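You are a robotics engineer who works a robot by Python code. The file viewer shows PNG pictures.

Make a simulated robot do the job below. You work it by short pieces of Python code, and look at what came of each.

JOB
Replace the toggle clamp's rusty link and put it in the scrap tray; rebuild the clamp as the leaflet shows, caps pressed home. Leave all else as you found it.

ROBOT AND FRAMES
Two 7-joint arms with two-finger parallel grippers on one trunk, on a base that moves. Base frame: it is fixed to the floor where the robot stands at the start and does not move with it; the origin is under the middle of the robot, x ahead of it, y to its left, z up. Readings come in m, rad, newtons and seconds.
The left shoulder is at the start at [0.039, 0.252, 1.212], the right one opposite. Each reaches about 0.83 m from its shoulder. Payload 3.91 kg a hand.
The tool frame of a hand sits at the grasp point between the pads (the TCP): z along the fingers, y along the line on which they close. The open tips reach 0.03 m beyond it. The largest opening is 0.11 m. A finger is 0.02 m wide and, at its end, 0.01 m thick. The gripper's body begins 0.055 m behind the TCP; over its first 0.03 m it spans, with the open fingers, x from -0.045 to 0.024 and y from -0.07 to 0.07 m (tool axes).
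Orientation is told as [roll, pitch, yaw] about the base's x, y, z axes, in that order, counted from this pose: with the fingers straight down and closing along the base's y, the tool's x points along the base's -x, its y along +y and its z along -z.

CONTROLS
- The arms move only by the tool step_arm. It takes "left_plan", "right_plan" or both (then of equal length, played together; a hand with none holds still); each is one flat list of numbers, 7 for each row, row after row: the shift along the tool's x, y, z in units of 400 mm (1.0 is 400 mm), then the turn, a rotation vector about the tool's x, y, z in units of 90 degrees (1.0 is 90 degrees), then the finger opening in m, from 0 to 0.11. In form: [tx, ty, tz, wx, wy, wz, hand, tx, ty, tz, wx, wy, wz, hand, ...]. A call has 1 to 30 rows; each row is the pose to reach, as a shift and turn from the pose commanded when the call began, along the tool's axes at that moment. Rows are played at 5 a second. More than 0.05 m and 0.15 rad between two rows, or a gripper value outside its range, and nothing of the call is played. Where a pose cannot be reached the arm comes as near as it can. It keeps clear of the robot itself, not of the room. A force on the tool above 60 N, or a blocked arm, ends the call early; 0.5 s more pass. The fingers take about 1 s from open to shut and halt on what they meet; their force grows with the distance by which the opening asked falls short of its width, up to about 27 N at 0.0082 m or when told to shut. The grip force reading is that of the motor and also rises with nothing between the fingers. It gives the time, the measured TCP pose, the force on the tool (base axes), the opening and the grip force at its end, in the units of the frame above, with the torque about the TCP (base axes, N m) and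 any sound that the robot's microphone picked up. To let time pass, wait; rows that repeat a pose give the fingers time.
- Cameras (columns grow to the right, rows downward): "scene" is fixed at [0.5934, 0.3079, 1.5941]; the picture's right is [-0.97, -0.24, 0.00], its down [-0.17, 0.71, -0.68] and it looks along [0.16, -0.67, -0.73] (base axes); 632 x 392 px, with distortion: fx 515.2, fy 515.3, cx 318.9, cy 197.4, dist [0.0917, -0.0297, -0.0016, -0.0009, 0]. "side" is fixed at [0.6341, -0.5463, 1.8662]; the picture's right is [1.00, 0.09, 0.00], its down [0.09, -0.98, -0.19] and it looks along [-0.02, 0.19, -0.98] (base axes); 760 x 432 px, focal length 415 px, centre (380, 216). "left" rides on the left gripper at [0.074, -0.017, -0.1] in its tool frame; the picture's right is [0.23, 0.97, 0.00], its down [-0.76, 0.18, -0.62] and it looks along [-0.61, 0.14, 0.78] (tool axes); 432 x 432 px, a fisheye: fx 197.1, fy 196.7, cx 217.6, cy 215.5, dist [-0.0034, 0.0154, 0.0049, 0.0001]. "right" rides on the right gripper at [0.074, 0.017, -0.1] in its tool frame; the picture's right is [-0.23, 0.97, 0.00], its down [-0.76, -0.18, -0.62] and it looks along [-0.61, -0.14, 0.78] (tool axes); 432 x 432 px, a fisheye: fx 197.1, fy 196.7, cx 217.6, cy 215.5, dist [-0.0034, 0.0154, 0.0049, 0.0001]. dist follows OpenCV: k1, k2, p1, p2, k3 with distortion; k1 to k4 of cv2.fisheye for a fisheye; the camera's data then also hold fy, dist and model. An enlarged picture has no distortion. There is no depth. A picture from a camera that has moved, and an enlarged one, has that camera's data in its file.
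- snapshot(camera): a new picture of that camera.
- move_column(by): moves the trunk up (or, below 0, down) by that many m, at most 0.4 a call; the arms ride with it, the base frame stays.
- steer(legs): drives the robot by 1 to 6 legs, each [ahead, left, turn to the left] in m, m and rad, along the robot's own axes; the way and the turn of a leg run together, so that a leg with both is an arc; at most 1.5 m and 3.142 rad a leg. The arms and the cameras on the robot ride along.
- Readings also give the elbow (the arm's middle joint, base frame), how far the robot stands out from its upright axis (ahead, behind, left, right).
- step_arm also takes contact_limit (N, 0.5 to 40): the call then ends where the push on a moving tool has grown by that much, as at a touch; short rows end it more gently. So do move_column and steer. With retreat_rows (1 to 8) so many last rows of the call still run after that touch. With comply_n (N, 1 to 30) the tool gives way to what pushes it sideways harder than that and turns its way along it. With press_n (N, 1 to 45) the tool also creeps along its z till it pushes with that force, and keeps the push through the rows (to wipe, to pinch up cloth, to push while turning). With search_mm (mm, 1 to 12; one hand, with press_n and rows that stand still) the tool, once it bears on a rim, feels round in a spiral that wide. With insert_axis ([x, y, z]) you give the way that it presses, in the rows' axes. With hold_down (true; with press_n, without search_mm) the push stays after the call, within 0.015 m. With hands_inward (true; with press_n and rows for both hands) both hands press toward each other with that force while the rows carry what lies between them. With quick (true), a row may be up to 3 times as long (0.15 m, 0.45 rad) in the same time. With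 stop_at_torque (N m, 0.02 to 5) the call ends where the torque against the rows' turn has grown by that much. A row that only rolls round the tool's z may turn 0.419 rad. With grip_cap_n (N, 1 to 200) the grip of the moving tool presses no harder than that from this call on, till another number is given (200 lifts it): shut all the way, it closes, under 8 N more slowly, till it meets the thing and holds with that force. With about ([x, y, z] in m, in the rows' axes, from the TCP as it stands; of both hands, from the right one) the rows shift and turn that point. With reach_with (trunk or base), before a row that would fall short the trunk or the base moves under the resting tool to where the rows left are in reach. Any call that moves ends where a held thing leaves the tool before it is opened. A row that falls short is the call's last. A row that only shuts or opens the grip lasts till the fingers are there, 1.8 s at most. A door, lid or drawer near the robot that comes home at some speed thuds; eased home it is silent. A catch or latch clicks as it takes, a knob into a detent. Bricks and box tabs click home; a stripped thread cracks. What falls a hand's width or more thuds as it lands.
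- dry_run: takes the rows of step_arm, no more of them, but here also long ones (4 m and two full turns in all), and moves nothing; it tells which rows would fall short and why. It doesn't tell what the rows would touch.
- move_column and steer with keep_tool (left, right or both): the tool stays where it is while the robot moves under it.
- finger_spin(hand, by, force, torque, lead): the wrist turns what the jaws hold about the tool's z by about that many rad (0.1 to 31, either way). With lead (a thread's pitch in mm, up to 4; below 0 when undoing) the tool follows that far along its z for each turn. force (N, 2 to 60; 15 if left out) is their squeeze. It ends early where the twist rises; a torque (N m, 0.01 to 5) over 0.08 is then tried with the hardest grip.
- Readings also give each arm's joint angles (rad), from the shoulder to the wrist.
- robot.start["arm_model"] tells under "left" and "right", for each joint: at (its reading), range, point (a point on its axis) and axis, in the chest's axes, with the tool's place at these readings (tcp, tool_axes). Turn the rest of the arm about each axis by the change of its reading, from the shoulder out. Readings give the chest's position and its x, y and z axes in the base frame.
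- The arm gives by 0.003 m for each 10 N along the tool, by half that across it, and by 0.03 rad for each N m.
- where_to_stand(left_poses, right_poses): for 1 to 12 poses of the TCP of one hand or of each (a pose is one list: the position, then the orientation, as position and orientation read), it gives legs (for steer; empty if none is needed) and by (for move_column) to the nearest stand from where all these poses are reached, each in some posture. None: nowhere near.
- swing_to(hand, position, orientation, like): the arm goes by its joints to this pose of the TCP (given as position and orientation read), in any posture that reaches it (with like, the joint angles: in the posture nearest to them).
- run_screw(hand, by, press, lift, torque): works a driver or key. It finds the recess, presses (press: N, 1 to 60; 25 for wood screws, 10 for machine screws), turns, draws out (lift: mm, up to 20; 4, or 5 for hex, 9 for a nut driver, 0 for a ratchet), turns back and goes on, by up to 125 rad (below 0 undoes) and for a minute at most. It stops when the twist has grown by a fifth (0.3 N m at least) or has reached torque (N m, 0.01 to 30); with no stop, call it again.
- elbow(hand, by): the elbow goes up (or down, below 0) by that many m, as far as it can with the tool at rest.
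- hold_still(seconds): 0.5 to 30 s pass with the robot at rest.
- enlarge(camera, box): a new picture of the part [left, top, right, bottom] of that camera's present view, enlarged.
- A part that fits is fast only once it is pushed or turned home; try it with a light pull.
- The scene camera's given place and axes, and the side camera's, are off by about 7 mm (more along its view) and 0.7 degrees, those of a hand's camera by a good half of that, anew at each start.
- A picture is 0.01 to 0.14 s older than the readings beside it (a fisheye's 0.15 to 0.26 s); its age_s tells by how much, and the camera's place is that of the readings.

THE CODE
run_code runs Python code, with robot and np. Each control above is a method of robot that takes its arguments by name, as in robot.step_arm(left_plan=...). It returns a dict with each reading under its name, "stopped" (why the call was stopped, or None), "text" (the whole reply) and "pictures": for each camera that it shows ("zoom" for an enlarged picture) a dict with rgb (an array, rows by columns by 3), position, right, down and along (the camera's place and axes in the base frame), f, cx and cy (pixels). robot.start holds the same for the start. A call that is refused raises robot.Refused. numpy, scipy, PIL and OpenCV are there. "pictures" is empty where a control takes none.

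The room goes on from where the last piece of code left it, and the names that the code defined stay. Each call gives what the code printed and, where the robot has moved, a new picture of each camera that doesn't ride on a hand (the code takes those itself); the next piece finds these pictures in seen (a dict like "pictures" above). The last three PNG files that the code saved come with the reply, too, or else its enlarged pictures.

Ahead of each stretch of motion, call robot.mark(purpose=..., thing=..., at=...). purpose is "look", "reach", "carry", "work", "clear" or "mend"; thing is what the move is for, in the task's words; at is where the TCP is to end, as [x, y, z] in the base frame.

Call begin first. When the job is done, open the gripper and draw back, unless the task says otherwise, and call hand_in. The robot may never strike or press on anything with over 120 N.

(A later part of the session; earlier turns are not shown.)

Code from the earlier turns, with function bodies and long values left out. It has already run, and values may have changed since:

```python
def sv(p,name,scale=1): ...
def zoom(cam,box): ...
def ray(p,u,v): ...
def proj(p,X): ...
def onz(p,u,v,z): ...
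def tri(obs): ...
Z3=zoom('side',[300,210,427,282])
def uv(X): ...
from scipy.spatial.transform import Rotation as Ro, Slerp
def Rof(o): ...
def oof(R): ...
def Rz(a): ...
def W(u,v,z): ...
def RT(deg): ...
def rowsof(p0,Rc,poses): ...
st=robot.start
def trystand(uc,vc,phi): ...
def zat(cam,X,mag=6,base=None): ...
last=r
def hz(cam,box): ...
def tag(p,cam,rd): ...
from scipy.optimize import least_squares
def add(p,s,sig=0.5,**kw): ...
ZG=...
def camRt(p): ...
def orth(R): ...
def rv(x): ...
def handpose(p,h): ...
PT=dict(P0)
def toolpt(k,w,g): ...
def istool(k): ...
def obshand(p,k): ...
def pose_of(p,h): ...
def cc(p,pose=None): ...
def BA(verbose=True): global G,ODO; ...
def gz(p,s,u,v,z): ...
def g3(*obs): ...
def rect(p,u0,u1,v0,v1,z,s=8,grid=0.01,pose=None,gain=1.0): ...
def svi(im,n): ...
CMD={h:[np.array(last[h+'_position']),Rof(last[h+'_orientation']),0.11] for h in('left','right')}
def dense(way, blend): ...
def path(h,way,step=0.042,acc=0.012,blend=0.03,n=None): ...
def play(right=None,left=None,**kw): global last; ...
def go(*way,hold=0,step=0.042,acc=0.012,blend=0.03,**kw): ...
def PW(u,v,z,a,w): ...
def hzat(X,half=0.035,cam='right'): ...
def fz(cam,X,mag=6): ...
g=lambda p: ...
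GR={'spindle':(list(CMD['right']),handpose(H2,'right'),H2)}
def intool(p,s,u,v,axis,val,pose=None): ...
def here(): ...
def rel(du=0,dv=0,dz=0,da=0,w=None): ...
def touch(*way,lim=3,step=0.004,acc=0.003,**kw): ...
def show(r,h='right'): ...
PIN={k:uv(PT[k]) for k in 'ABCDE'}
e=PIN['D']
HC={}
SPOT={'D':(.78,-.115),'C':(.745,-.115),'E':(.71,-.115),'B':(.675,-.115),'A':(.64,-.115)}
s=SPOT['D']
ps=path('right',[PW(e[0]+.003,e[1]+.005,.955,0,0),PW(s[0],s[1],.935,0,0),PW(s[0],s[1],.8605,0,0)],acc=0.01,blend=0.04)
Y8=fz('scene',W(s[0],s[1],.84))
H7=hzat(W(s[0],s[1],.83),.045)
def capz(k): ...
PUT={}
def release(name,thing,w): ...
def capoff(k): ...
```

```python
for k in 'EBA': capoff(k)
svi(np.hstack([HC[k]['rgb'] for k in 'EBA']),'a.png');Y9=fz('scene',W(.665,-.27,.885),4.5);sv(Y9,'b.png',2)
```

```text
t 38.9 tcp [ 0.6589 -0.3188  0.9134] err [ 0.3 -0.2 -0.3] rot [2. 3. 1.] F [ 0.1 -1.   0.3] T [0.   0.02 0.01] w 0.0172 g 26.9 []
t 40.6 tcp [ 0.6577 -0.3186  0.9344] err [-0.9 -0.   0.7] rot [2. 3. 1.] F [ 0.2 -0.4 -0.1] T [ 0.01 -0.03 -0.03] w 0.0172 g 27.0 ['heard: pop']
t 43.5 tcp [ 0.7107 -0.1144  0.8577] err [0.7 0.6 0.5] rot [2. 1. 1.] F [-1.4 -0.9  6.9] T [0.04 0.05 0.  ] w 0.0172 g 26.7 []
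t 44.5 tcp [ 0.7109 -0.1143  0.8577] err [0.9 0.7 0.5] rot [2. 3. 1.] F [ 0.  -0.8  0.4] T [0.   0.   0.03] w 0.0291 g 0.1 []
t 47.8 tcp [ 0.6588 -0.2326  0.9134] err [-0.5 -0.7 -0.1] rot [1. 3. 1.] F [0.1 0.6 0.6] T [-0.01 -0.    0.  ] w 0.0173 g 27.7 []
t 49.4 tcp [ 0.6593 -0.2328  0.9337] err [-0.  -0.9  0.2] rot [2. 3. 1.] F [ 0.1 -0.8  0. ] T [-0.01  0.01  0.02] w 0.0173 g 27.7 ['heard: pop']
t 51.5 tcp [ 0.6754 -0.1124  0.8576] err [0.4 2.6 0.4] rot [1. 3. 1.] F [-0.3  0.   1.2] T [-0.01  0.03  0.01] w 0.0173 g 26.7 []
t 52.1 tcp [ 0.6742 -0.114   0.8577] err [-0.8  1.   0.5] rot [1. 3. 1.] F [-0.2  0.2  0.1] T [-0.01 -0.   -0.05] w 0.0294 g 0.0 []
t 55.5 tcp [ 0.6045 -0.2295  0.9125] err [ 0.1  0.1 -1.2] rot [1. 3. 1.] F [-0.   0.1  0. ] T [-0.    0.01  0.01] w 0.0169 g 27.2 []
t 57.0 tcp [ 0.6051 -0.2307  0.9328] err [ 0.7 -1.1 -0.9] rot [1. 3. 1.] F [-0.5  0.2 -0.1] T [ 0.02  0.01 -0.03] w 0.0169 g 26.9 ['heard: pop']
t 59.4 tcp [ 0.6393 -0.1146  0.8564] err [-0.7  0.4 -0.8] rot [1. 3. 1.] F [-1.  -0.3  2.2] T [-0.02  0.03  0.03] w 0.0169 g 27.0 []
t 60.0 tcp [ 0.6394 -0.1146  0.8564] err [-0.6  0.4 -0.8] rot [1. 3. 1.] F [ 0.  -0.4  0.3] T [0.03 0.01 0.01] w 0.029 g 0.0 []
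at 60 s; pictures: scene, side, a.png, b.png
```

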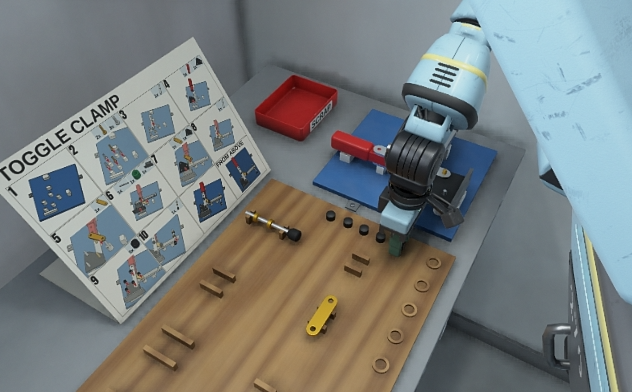

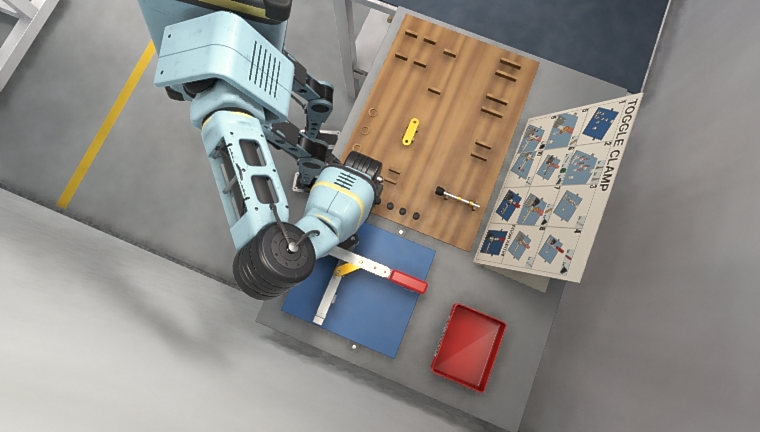

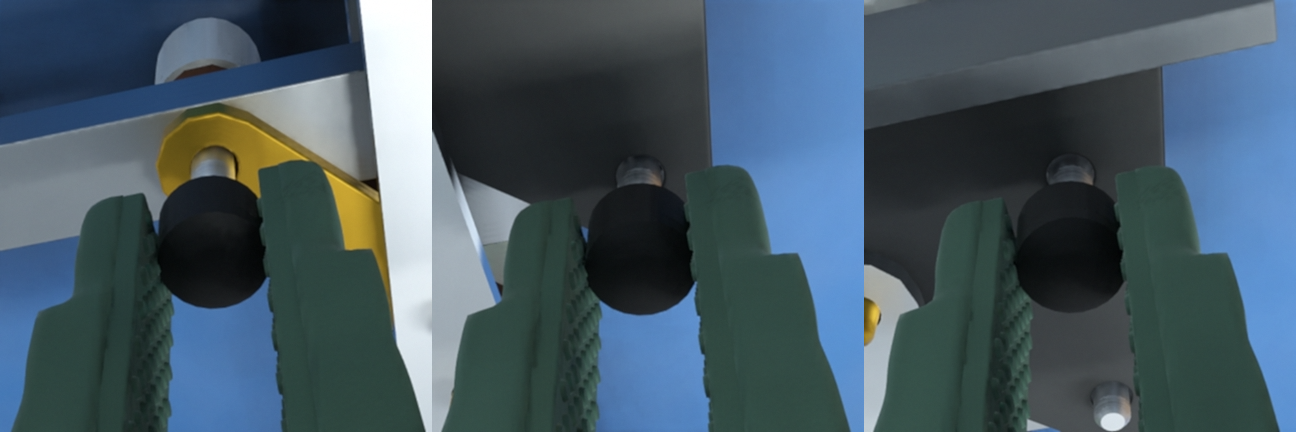

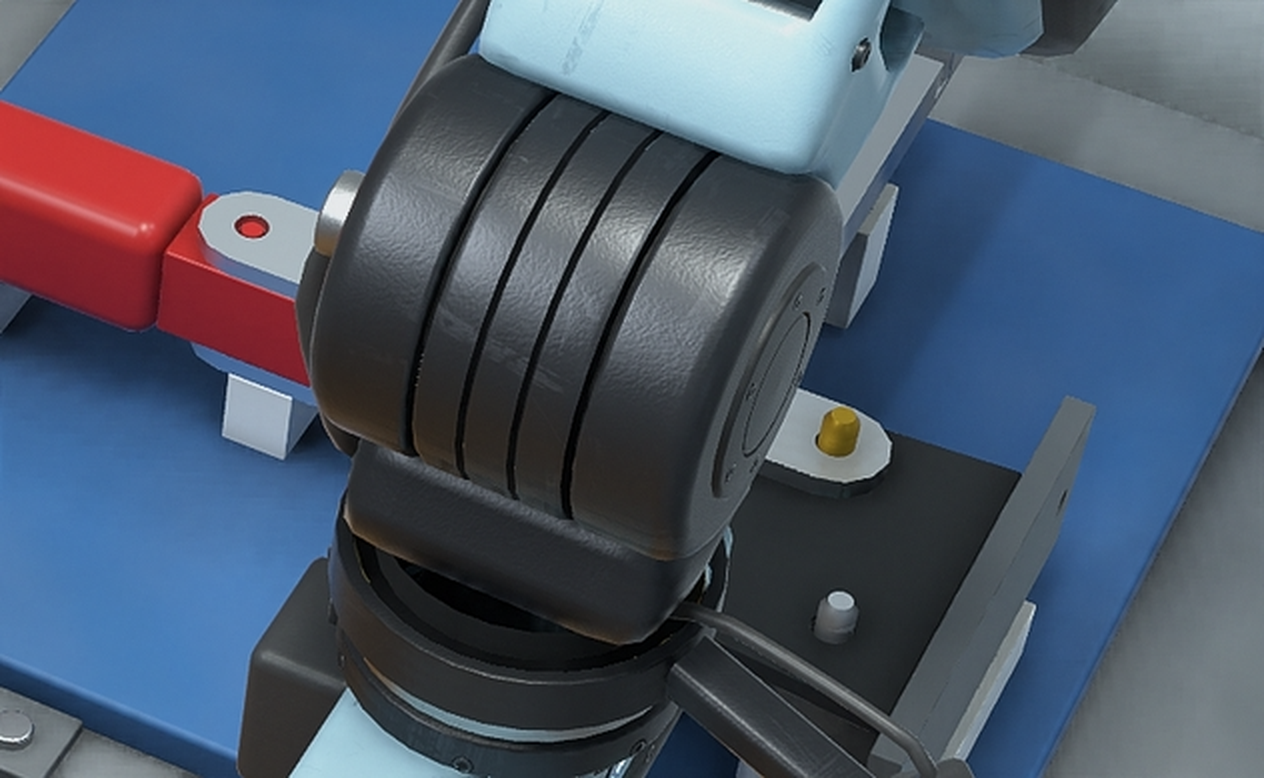

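```python
CMD['right'][1]=rv(W(.0013,.0029,.001))@CMD['right'][1]
c=uv(CMD['right'][0])
robot.mark(purpose='reach',thing='upper handle strap',at=W(.716,-.2771,.9097).tolist())
go(PW(c[0],c[1],.945,0,.029),PW(.716,-.2771,.965,-.25,.04),PW(.716,-.2771,.935,-.25,.04),acc=0.008,blend=0.035,hold=1)
H8=hzat(W(.665,-.272,.885),.066);sv(H8,'a.png',2.5);Y9=fz('scene',W(.655,-.268,.882));sv(Y9,'b.png',2);print(uv(here()[0]))
H9=hzat(W(.72,-.277,.885),.04);sv(H9,'c.png',2.5)
```

```text
t 62.8 tcp [ 0.7162 -0.278   0.9341] err [ 0.2 -0.9 -0.9] rot [-0. -1. -1.] F [-0.5 -0.1  0.3] T [-0.01  0.01 -0.01] w 0.0403 g 0.1 []
[ 0.7159 -0.278   0.9344]
at 63 s; pictures: scene, side, a.png, b.png, c.png
```

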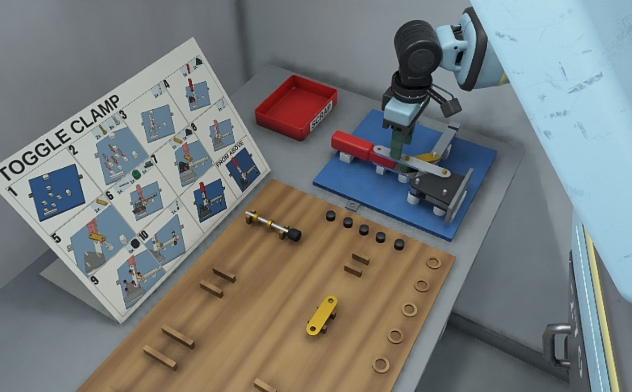

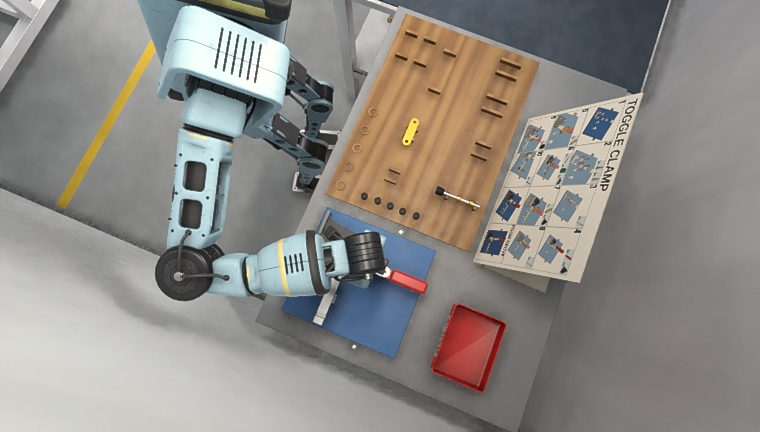

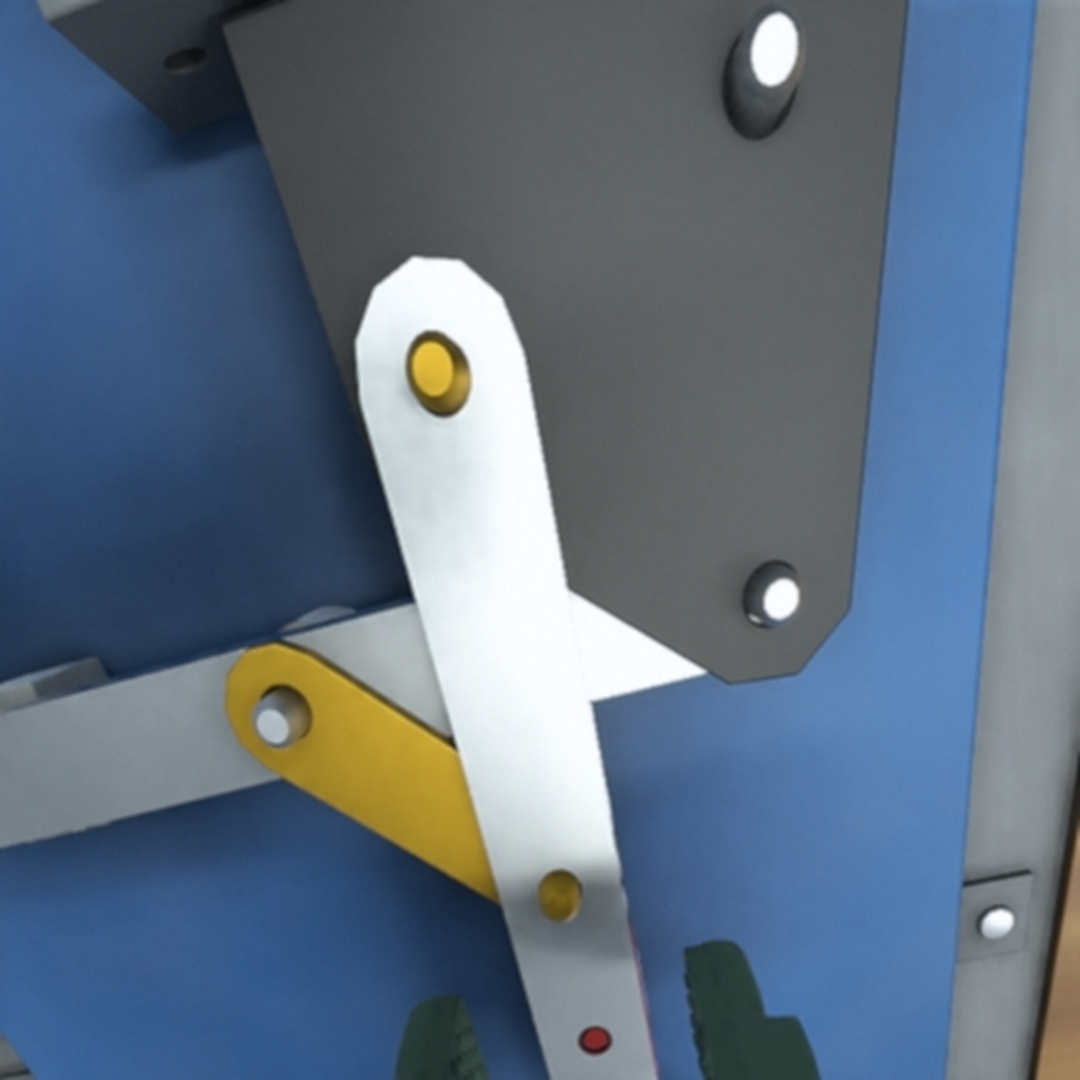

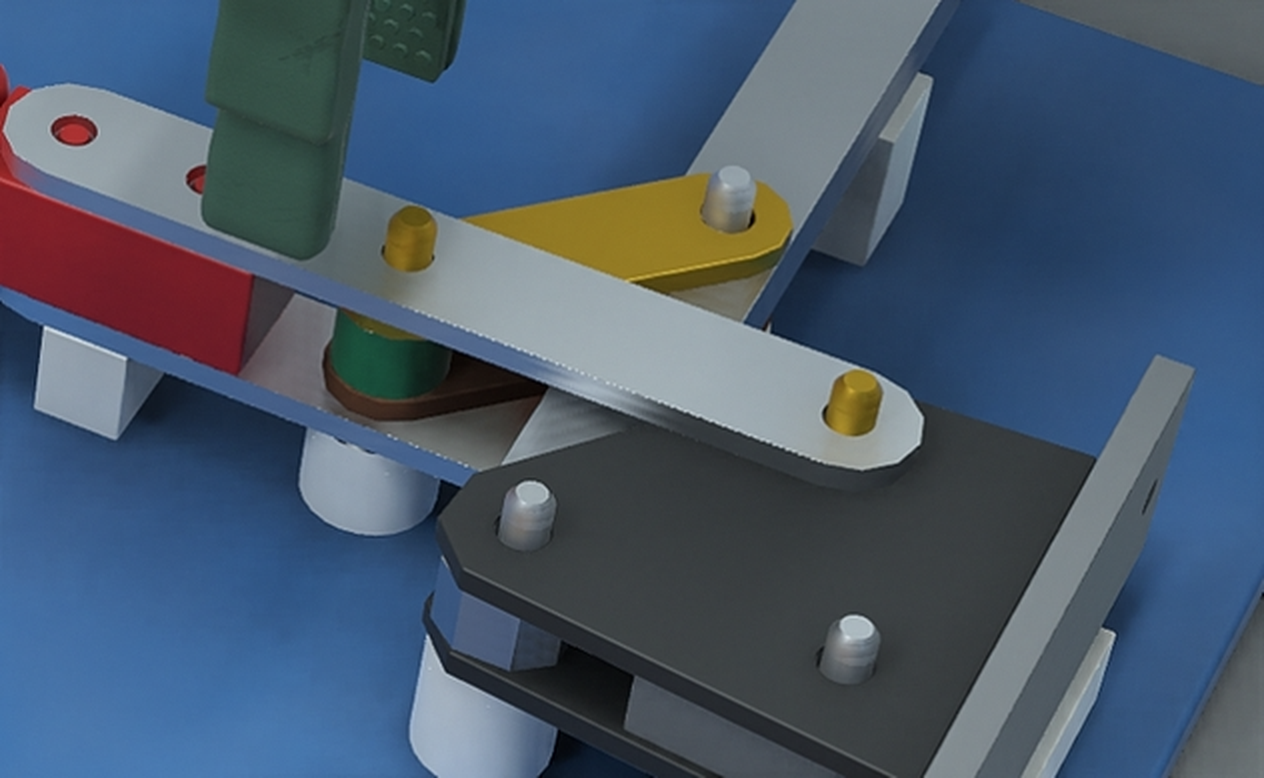

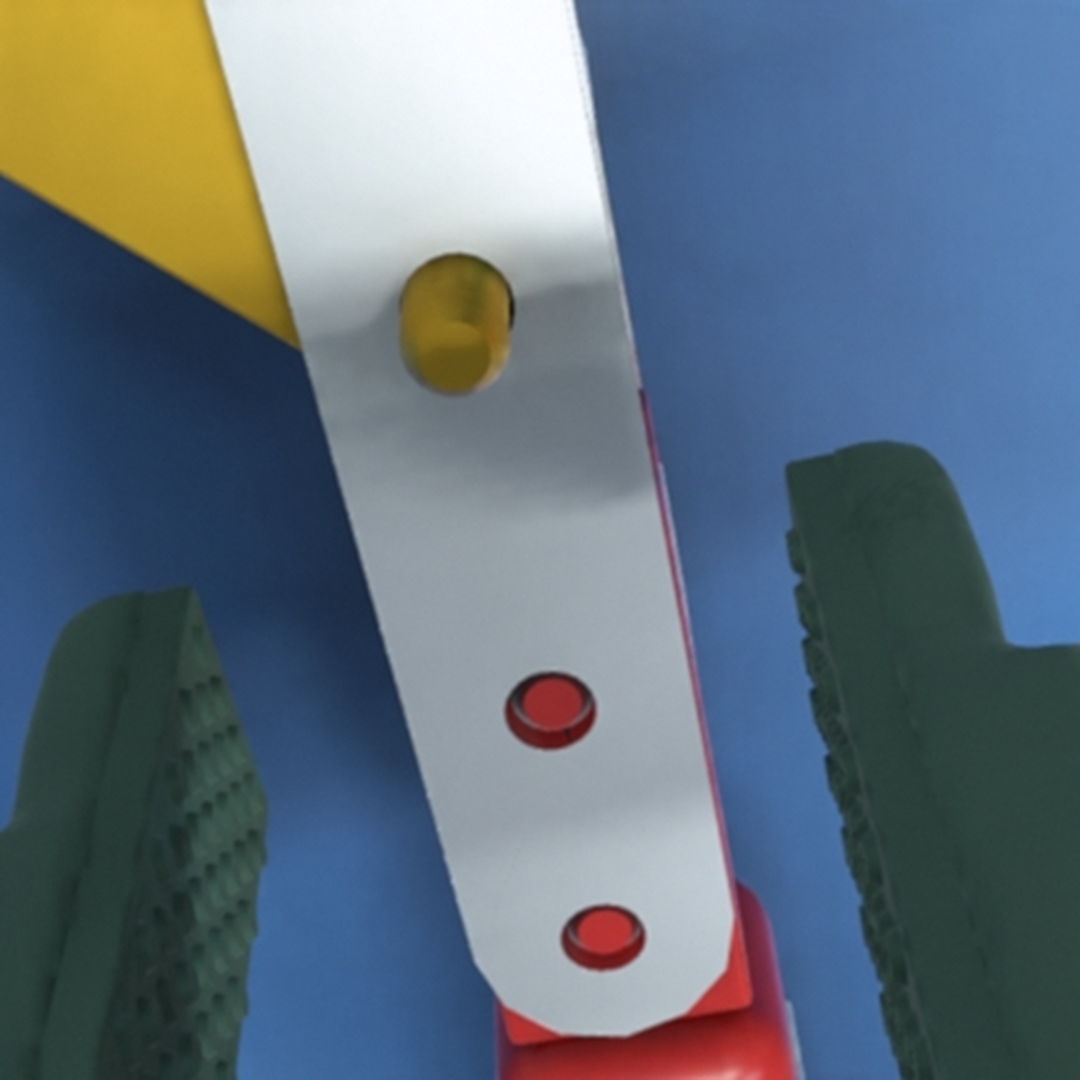

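```python
add(H8,2.5,tA=(774,50),tB=(781,598),tC=(433,367),tE=(270,724),bolt=(996,922))
add(H9,2.5,tD=(456,359),Tpm=(192,586),Tpp=(786,465),p1=(551,709),p2=(604,936))
add(Y9,2,tA=(855,628),tB=(532,494),tC=(859,382),tE=(735,178),tD=(413,218))
ZG+= [['tA','tB','tE'],['tC','tD']]
BA(['tA','tB','tC','tD','tE','p1','p2','ch1','k1','bc','s2','s3'])
robot.mark(purpose='reach',thing='upper handle strap',at=W(.716,-.2771,.9097).tolist())
ps=path('right',[PW(.716,-.2769,.9098,-.25,.04)],acc=0.008)
r=play(right=ps+[ps[-1],(ps[-1][0],ps[-1][1],0)])
GR['strap']=(list(CMD['right']),here())
sv(fz('scene',W(.69,-.275,.885)),'b.png',1.6)
if .022<r['right_width']<.025 and np.linalg.norm(r['right_force'])<6:
    robot.mark(purpose='work',thing='upper handle strap',at=W(.716,-.2771,.93).tolist())
    touch(rel(0,0,20),lim=10,step=0.005,hold=1)
    HC['strap']=hzat(W(.68,-.277,.905),.066);sv(HC['strap'],'a.png',2.5);Y10=fz('scene',W(.69,-.275,.895));sv(Y10,'c.png',2)
```

```text
cost 118.5 rms 0.7 []
scene [  2.7  -4.8 -16.2  -2.4  15.9   9.6] [1.1 0.9 2.1 1.1 1.1 1.2]
side [ 3.1  0.   1.  -0.9  1.5  0.7] [1.7 1.6 2.1 1.6 1.8 0.9]
left [ 3.4  1.2  0.6 -5.8 -1.5 -4.8] [0.3 0.3 1.9 1.9 1.7 1.4]
right [ 5.4 -2.8 -4.7 -0.2  6.1 -6.1] [0.3 0.2 1.9 1.5 1.3 1. ]
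G [  9.49   0.77  31.49   5.49  19.38 -49.08] [0.06 0.1  1.86 0.07 1.23 2.07] odo [-11.1  -3.1   0.6]
bc [ 0.5407 -0.1457  0.8231] [0.4 0.3 1.9]
ch1 [ 0.5859 -0.21    0.879 ] [0.3 0.3 1.9]
k1 [ 0.6697 -0.049   0.8395] [0.4 0.4 2.1]
p1 [ 0.7348 -0.2774  0.884 ] [0.3 0.3 1.9]
p2 [ 0.7597 -0.2776  0.884 ] [0.3 0.3 1.9]
s2 [0.6374 0.287  0.8395] [0.7 0.8 2.1]
s3 [0.6378 0.3617 0.8395] [0.7 0.9 2.1]
tA [ 0.6044 -0.2297  0.887 ] [0.3 0.3 1.9]
tB [ 0.6591 -0.2323  0.887 ] [0.3 0.3 1.9]
tC [ 0.622  -0.2767  0.8922] [0.3 0.3 1.9]
tD [ 0.6994 -0.2774  0.8921] [0.3 0.3 1.9]
tE [ 0.6581 -0.3187  0.887 ] [0.3 0.4 1.9]
('left', 0.0) [-0.1  0.1  0.   0.7 -0.  -0.9]
('right', 0.0) [ 0.7 -0.1 -0.1  0.3 -0.8 -0.8]
('right', 1.7) [-0.2  0.1 -0.4  0.1  1.   0.8]
('left', 1.7) [ 0.2 -0.1  0.  -0.1 -0.4 -0.3]
('left', 1.9) [-0.2  0.2  0.1 -0.1 -0.1 -0.1]
('right', 1.9) [-0.3 -0.   0.   0.  -0.1  0.2]
('right', 4.9) [-0.2 -0.1 -0.2 -0.3  0.6 -0.1]
('right', 6.9) [-0.  -0.4  0.  -0.3  0.  -0.1]
('right', 8.6) [-0.3 -0.2 -0.3 -0.1  0.1  0.1]
('right', 18.7) [ 0.2 -0.   0.1 -0.   0.2  0. ]
('right', 62.8) [ 0.3  1.   1.8  0.3 -0.7  0.5]
t 64.3 tcp [ 0.7156 -0.2774  0.9089] err [-0.4 -0.5 -0.9] rot [-0. -1. -1.] F [-1.2 -1.3  0.6] T [ 0.04 -0.03 -0.01] w 0.0238 g 27.4 []
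t 65.9 tcp [ 0.7145 -0.2787  0.929 ] err [-1.5 -1.8 -0.8] rot [ 0.  1. -1.] F [ 0.3 -0.4 -2.1] T [-0.03 -0.04  0.03] w 0.0238 g 27.0 []
at 66 s; pictures: scene, side, b.png, a.png, c.png
```

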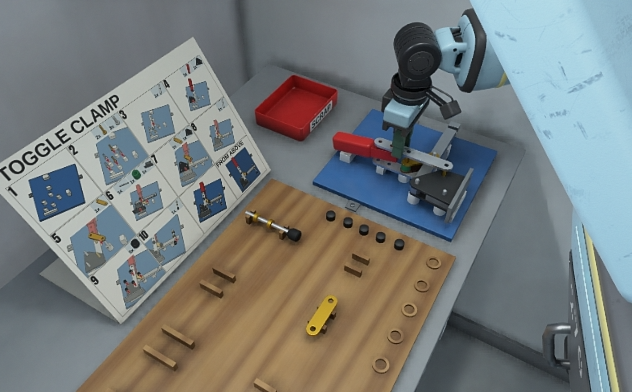

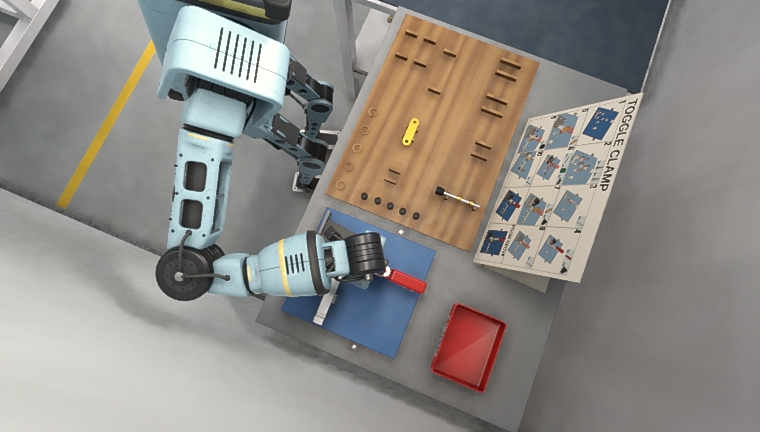

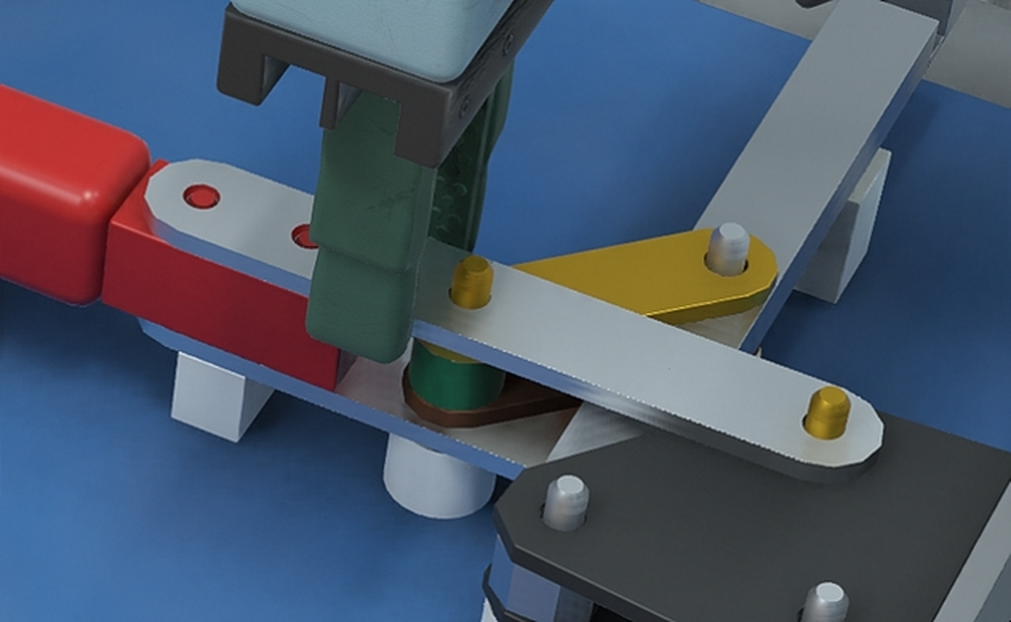

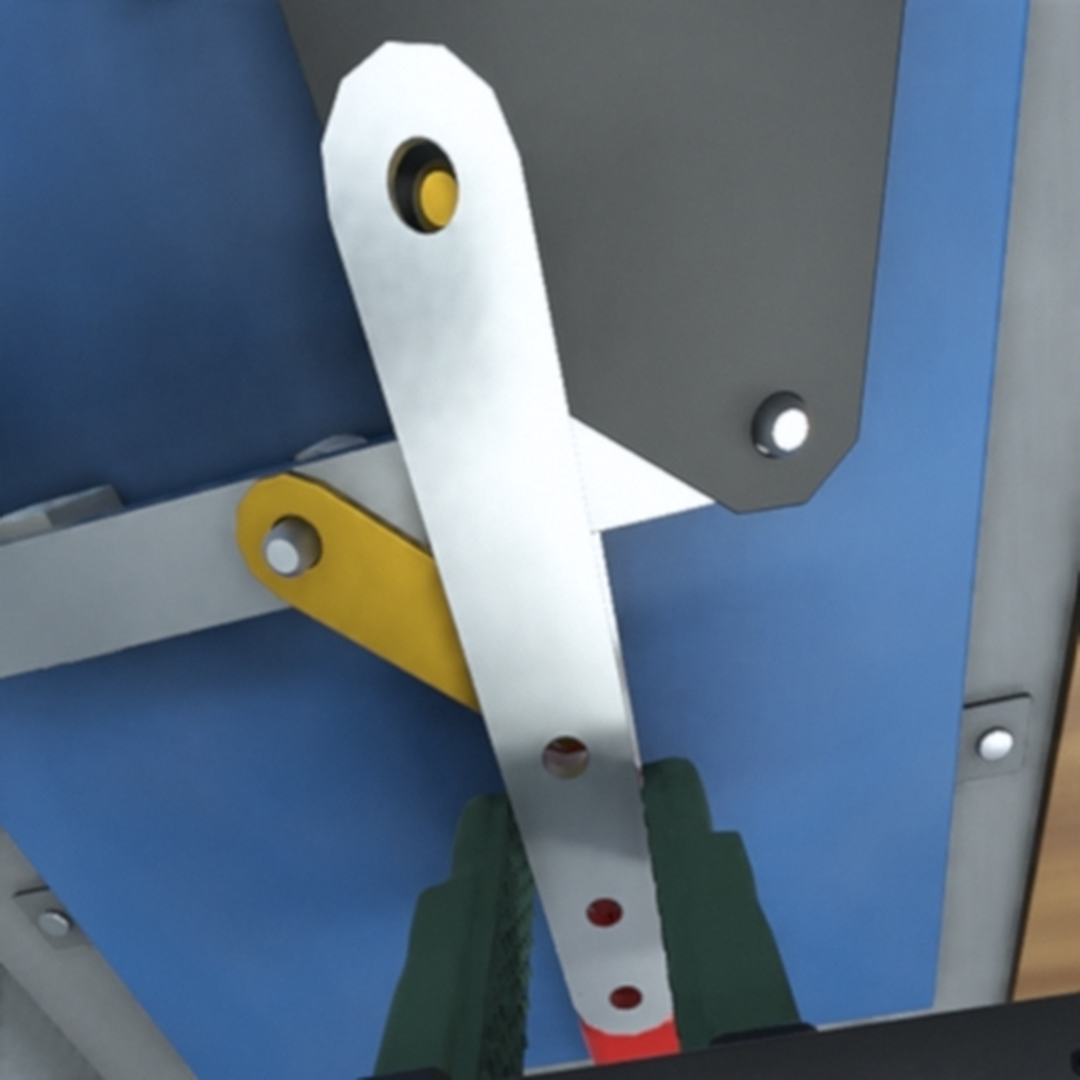

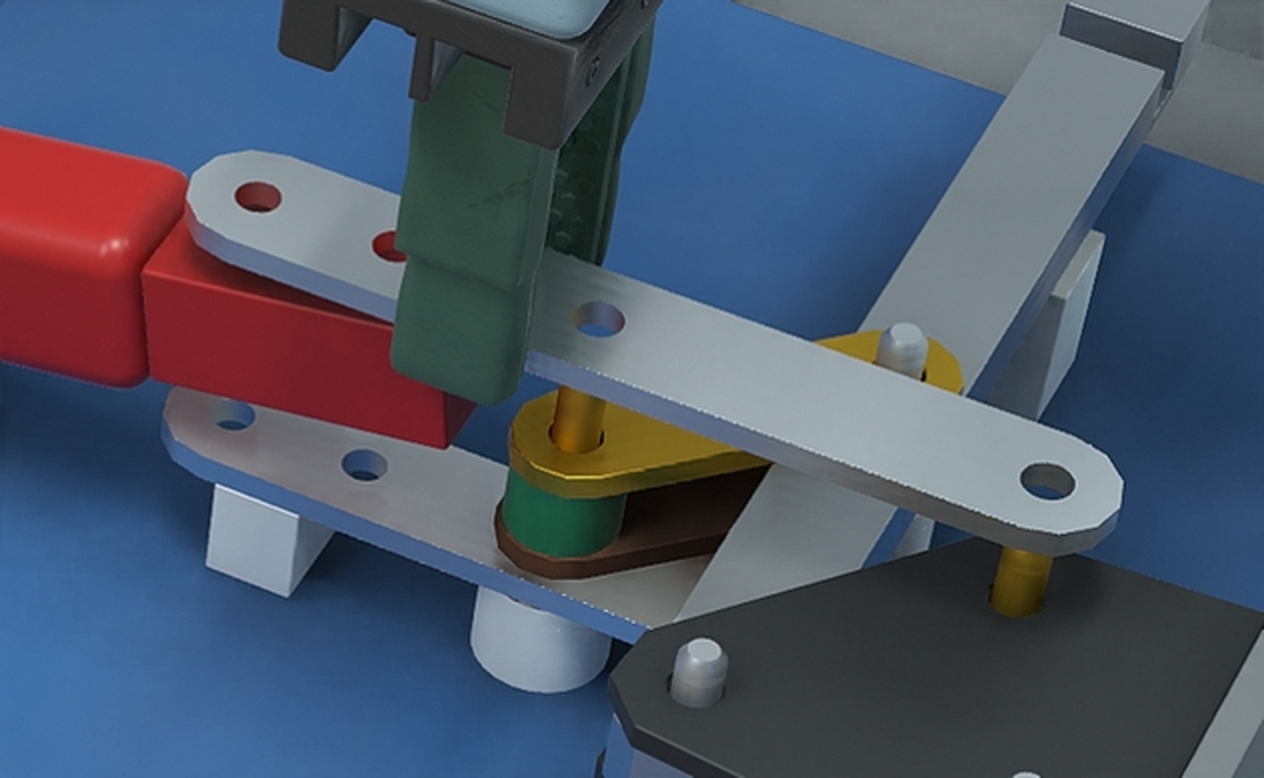

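```python
Y11=fz('scene',W(.785,-.277,.875),5);sv(Y11,'a.png',2)
Y12=fz('side',W(.80,-.277,.875))
Z3b=tag(dict(robot.start['pictures']['side']),'side',st)
S0=dict(robot.start['pictures']['side']);tag(S0,'side',st)
svi(np.vstack([rect(S0,.74,.89,-.305,-.25,.882,8),rect(Z3,.74,.89,-.305,-.25,.882,8),rect(Y12,.74,.89,-.305,-.25,.882,8)]),'b.png')
H10=hzat(W(.75,-.277,.895),.03);sv(H10,'c.png',2.5)
```

```text
at 66 s; pictures: a.png, b.png, c.png
```

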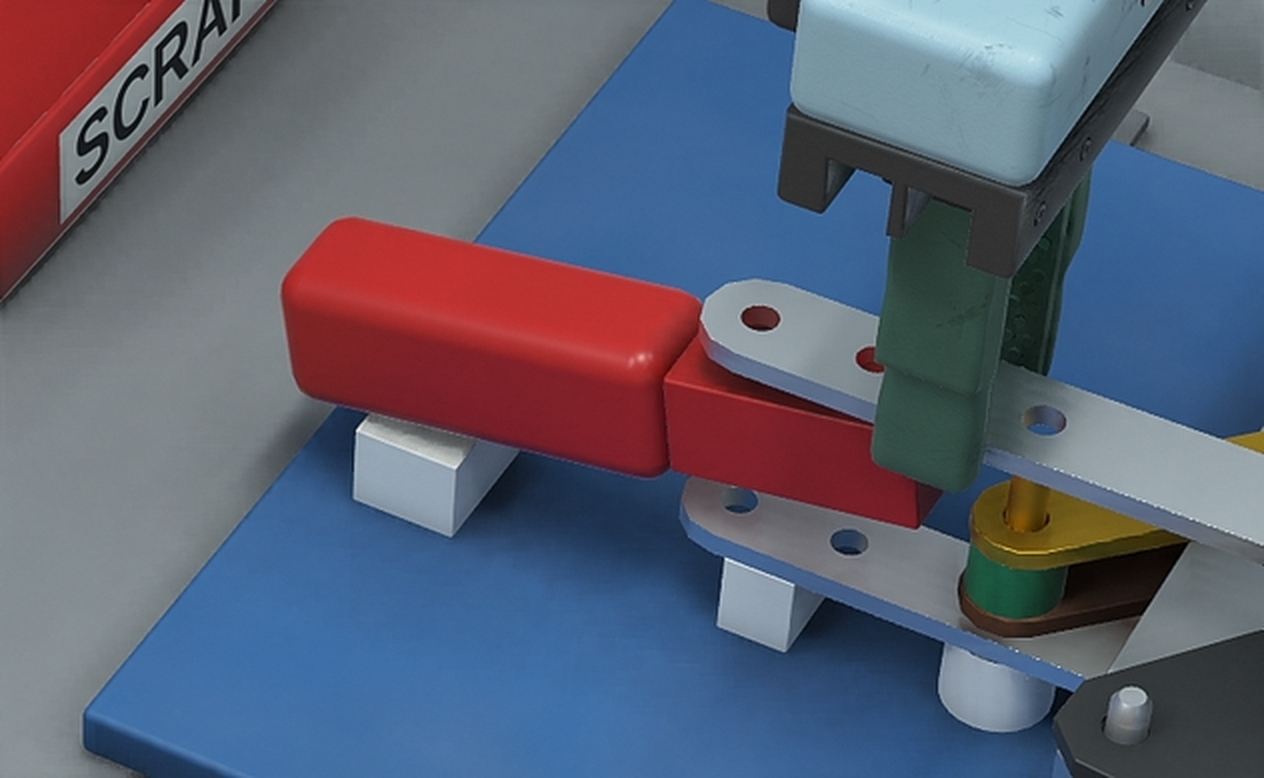

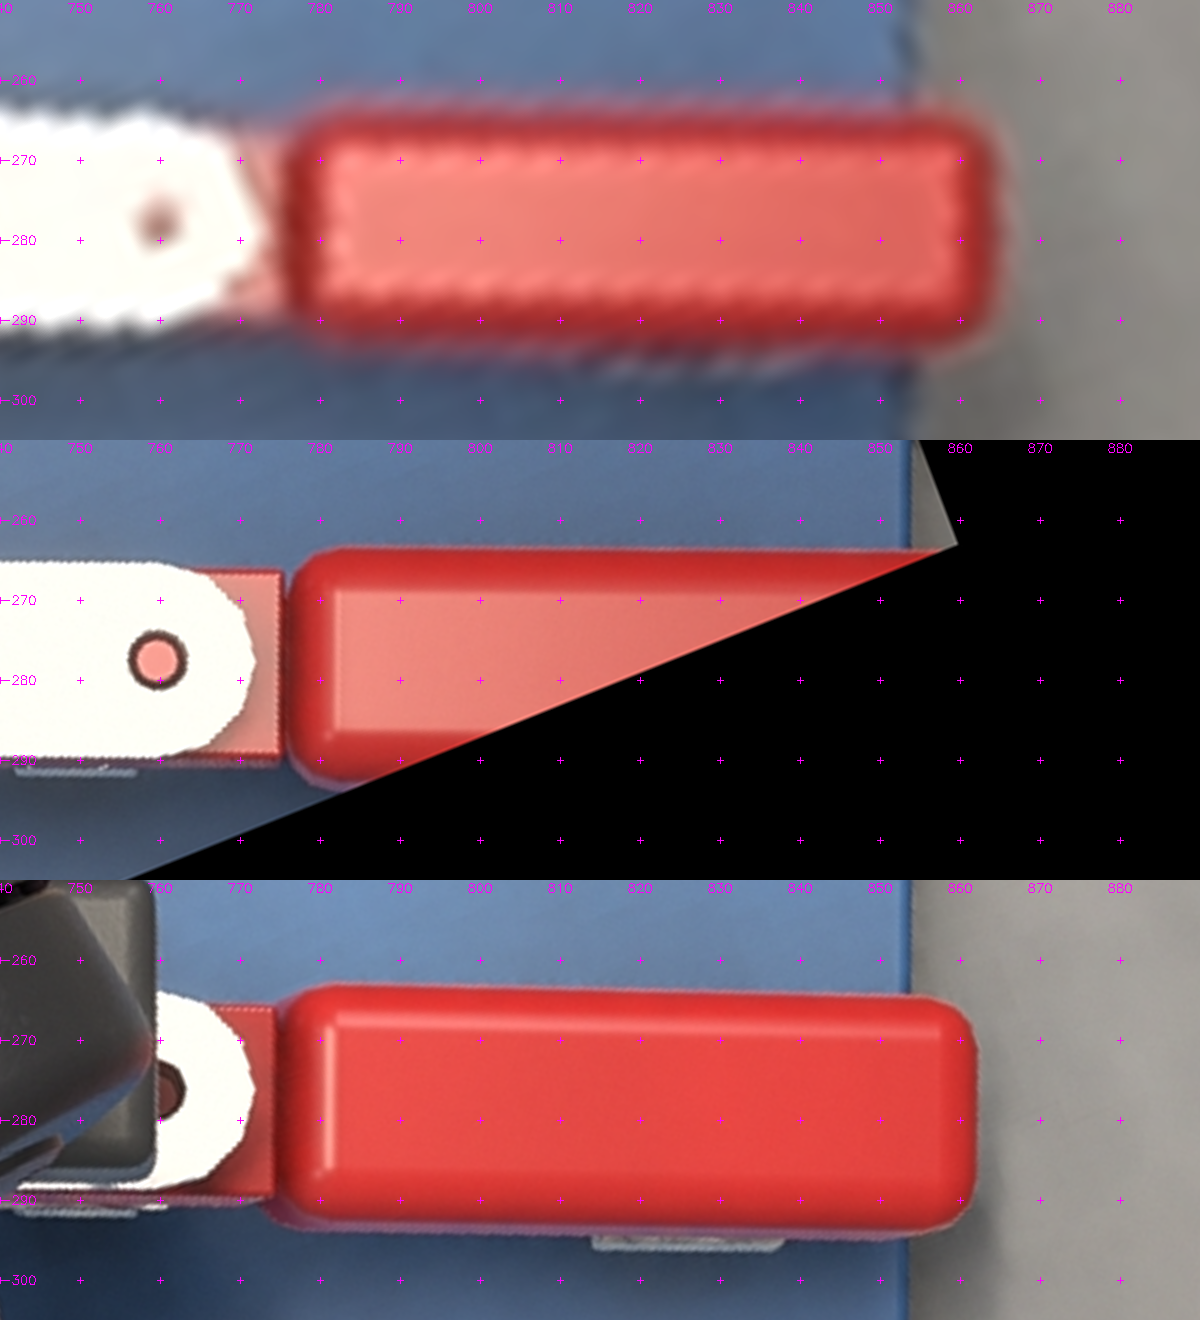

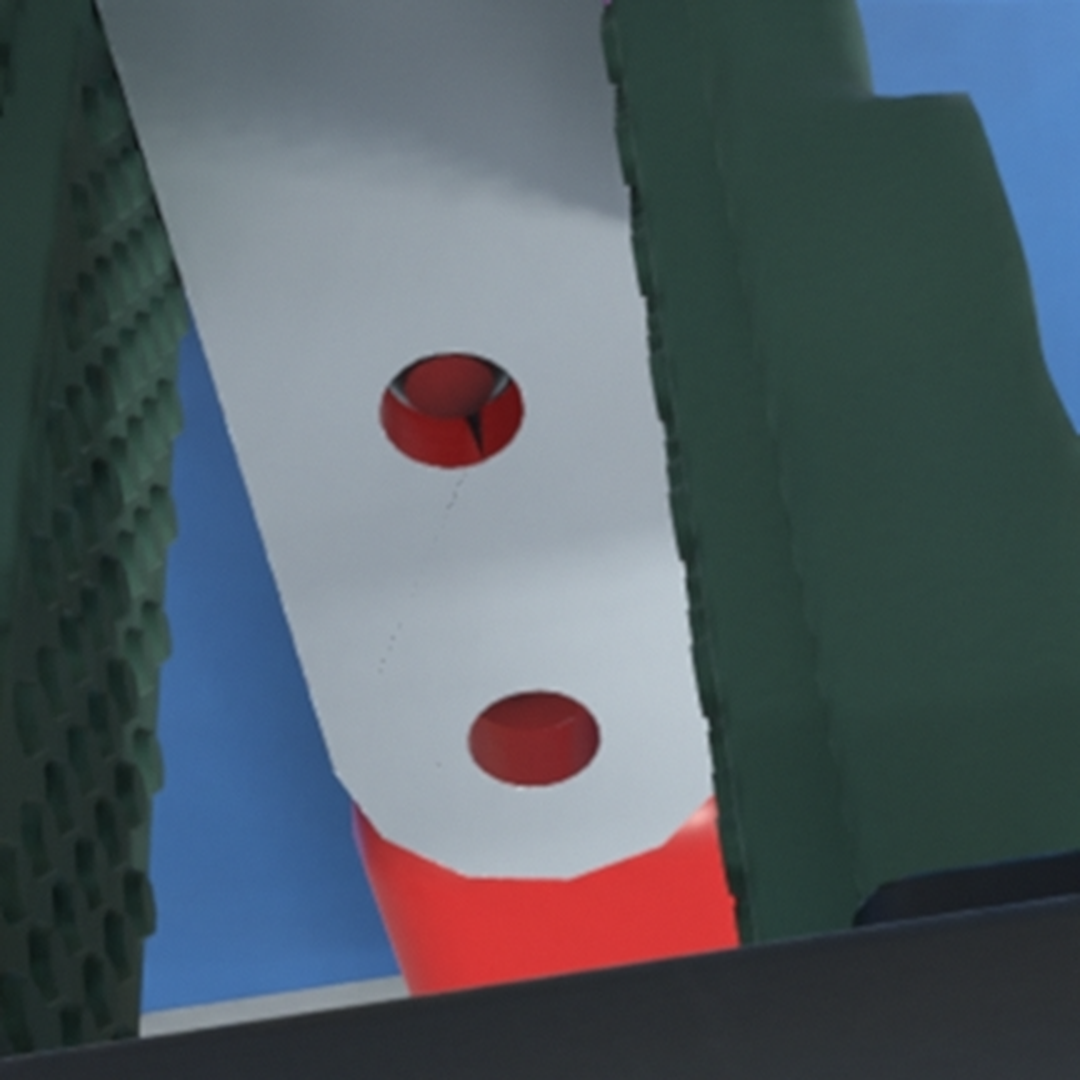

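```python
def pnp(*views,sp=0.0007):
    # views: (pic,scale,dict)
    P0_,R0_=handpose(views[0][0],'right')
    def f(x):
        pose=(P0_+x[:3],rv(x[3:])@R0_);res=list(x[:3]/sp)+list(x[3:]/0.0012)
        for p,s,d in views:
            q=cc(p,pose)
            for k,(a,b) in d.items(): res+=list((proj(q,PT[k])-np.array([a,b])/s)/0.6)
        return np.array(res)
    s=least_squares(f,np.zeros(6),x_scale=1e-3,loss='soft_l1',f_scale=2)
    pose=(P0_+s.x[:3],rv(s.x[3:])@R0_)
    print('pnp',uv(pose[0]),'vs cmd',(uv(pose[0]-CMD['right'][0])*1000).round(1),(uv(Ro.from_matrix(pose[1]@CMD['right'][1].T).as_rotvec())*1000).round(1),'res',s.fun[6:].round(1))
    return pose
def t3(pose,*obs):
    X,res=tri([(cc(p,pose),u/s,v/s) for p,s,u,v in obs]);return X,np.round(np.array(res)*1000,2)
ps=pnp((HC['strap'],2.5,dict(tC=(436,198),tB=(791,429),tE=(283,555),bolt=(995,743),bolt2=(53,924))))
for n,a,b in [('tC',(424,186),(1048,481)),('tD',(566,757),(599,319)),('p2',(626,997),(258,196))]:
    X,res=t3(ps,(HC['strap'],2.5,*a),(Y10,2,*b));print(n,uv(X),res,'need',(uv(PT[n]-X)*1000).round(1),'tool',(ps[1].T@(X-ps[0])*1000).round(1))
print(uv(GR['strap'][1][0]))
```

```text
pnp [ 0.7155 -0.2775  0.929 ] vs cmd [-0.5 -0.6 -0.8] [-2.1 -0.4  0.4] res [ 3.5  0.6 -1.5 -0.6 -1.2 -0.7  0.2  0.1  0.   1. ]
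tC [ 0.6218 -0.2772  0.9048] [0.02 0.02] need [  0.3   0.4 -12.7] tool [93.8  0.1 24.1]
tD [ 0.6983 -0.2775  0.9044] [0.24 0.24] need [  1.1   0.  -12.3] tool [17.3  0.1 24.6]
p2 [ 0.7594 -0.2777  0.9039] [0.39 0.39] need [  0.3   0.2 -19.9] tool [-43.8   0.   25.2]
[ 0.7154 -0.2772  0.9093]
at 66 s; pictures: none, as the robot has not moved
```

```python
print('tang corner',gz(Y9,2,251,274,.879),'link/strap crossing',gz(H9,2.5,302,351,.8795))
robot.mark(purpose='mend',thing='red handle',at=W(.716,-.2771,.9097).tolist())
touch(rel(.4,.3,-4),rel(.4,.3,-19.8),lim=7,step=0.004)
sv(fz('scene',W(.75,-.277,.875),4.5),'a.png',2)
Y12=fz('side',W(.80,-.277,.875));svi(np.vstack([rect(Z3,.74,.89,-.305,-.25,.882,8),rect(Y12,.74,.89,-.305,-.25,.882,8)]),'b.png');print(uv(here()[0]))
```

```text
tang corner [ 0.7211 -0.2652  0.879 ] link/strap crossing [ 0.7015 -0.2901  0.8795]
t 67.7 tcp [ 0.7154 -0.2775  0.9108] err [-1.  -0.9  0.8] rot [-2. -1. -1.] F [ 1.2 -0.7 -2. ] T [-0.01 -0.03 -0.02] w 0.0238 g 26.9 []
[ 0.716  -0.277   0.9112]
at 68 s; pictures: scene, side, a.png, b.png
```

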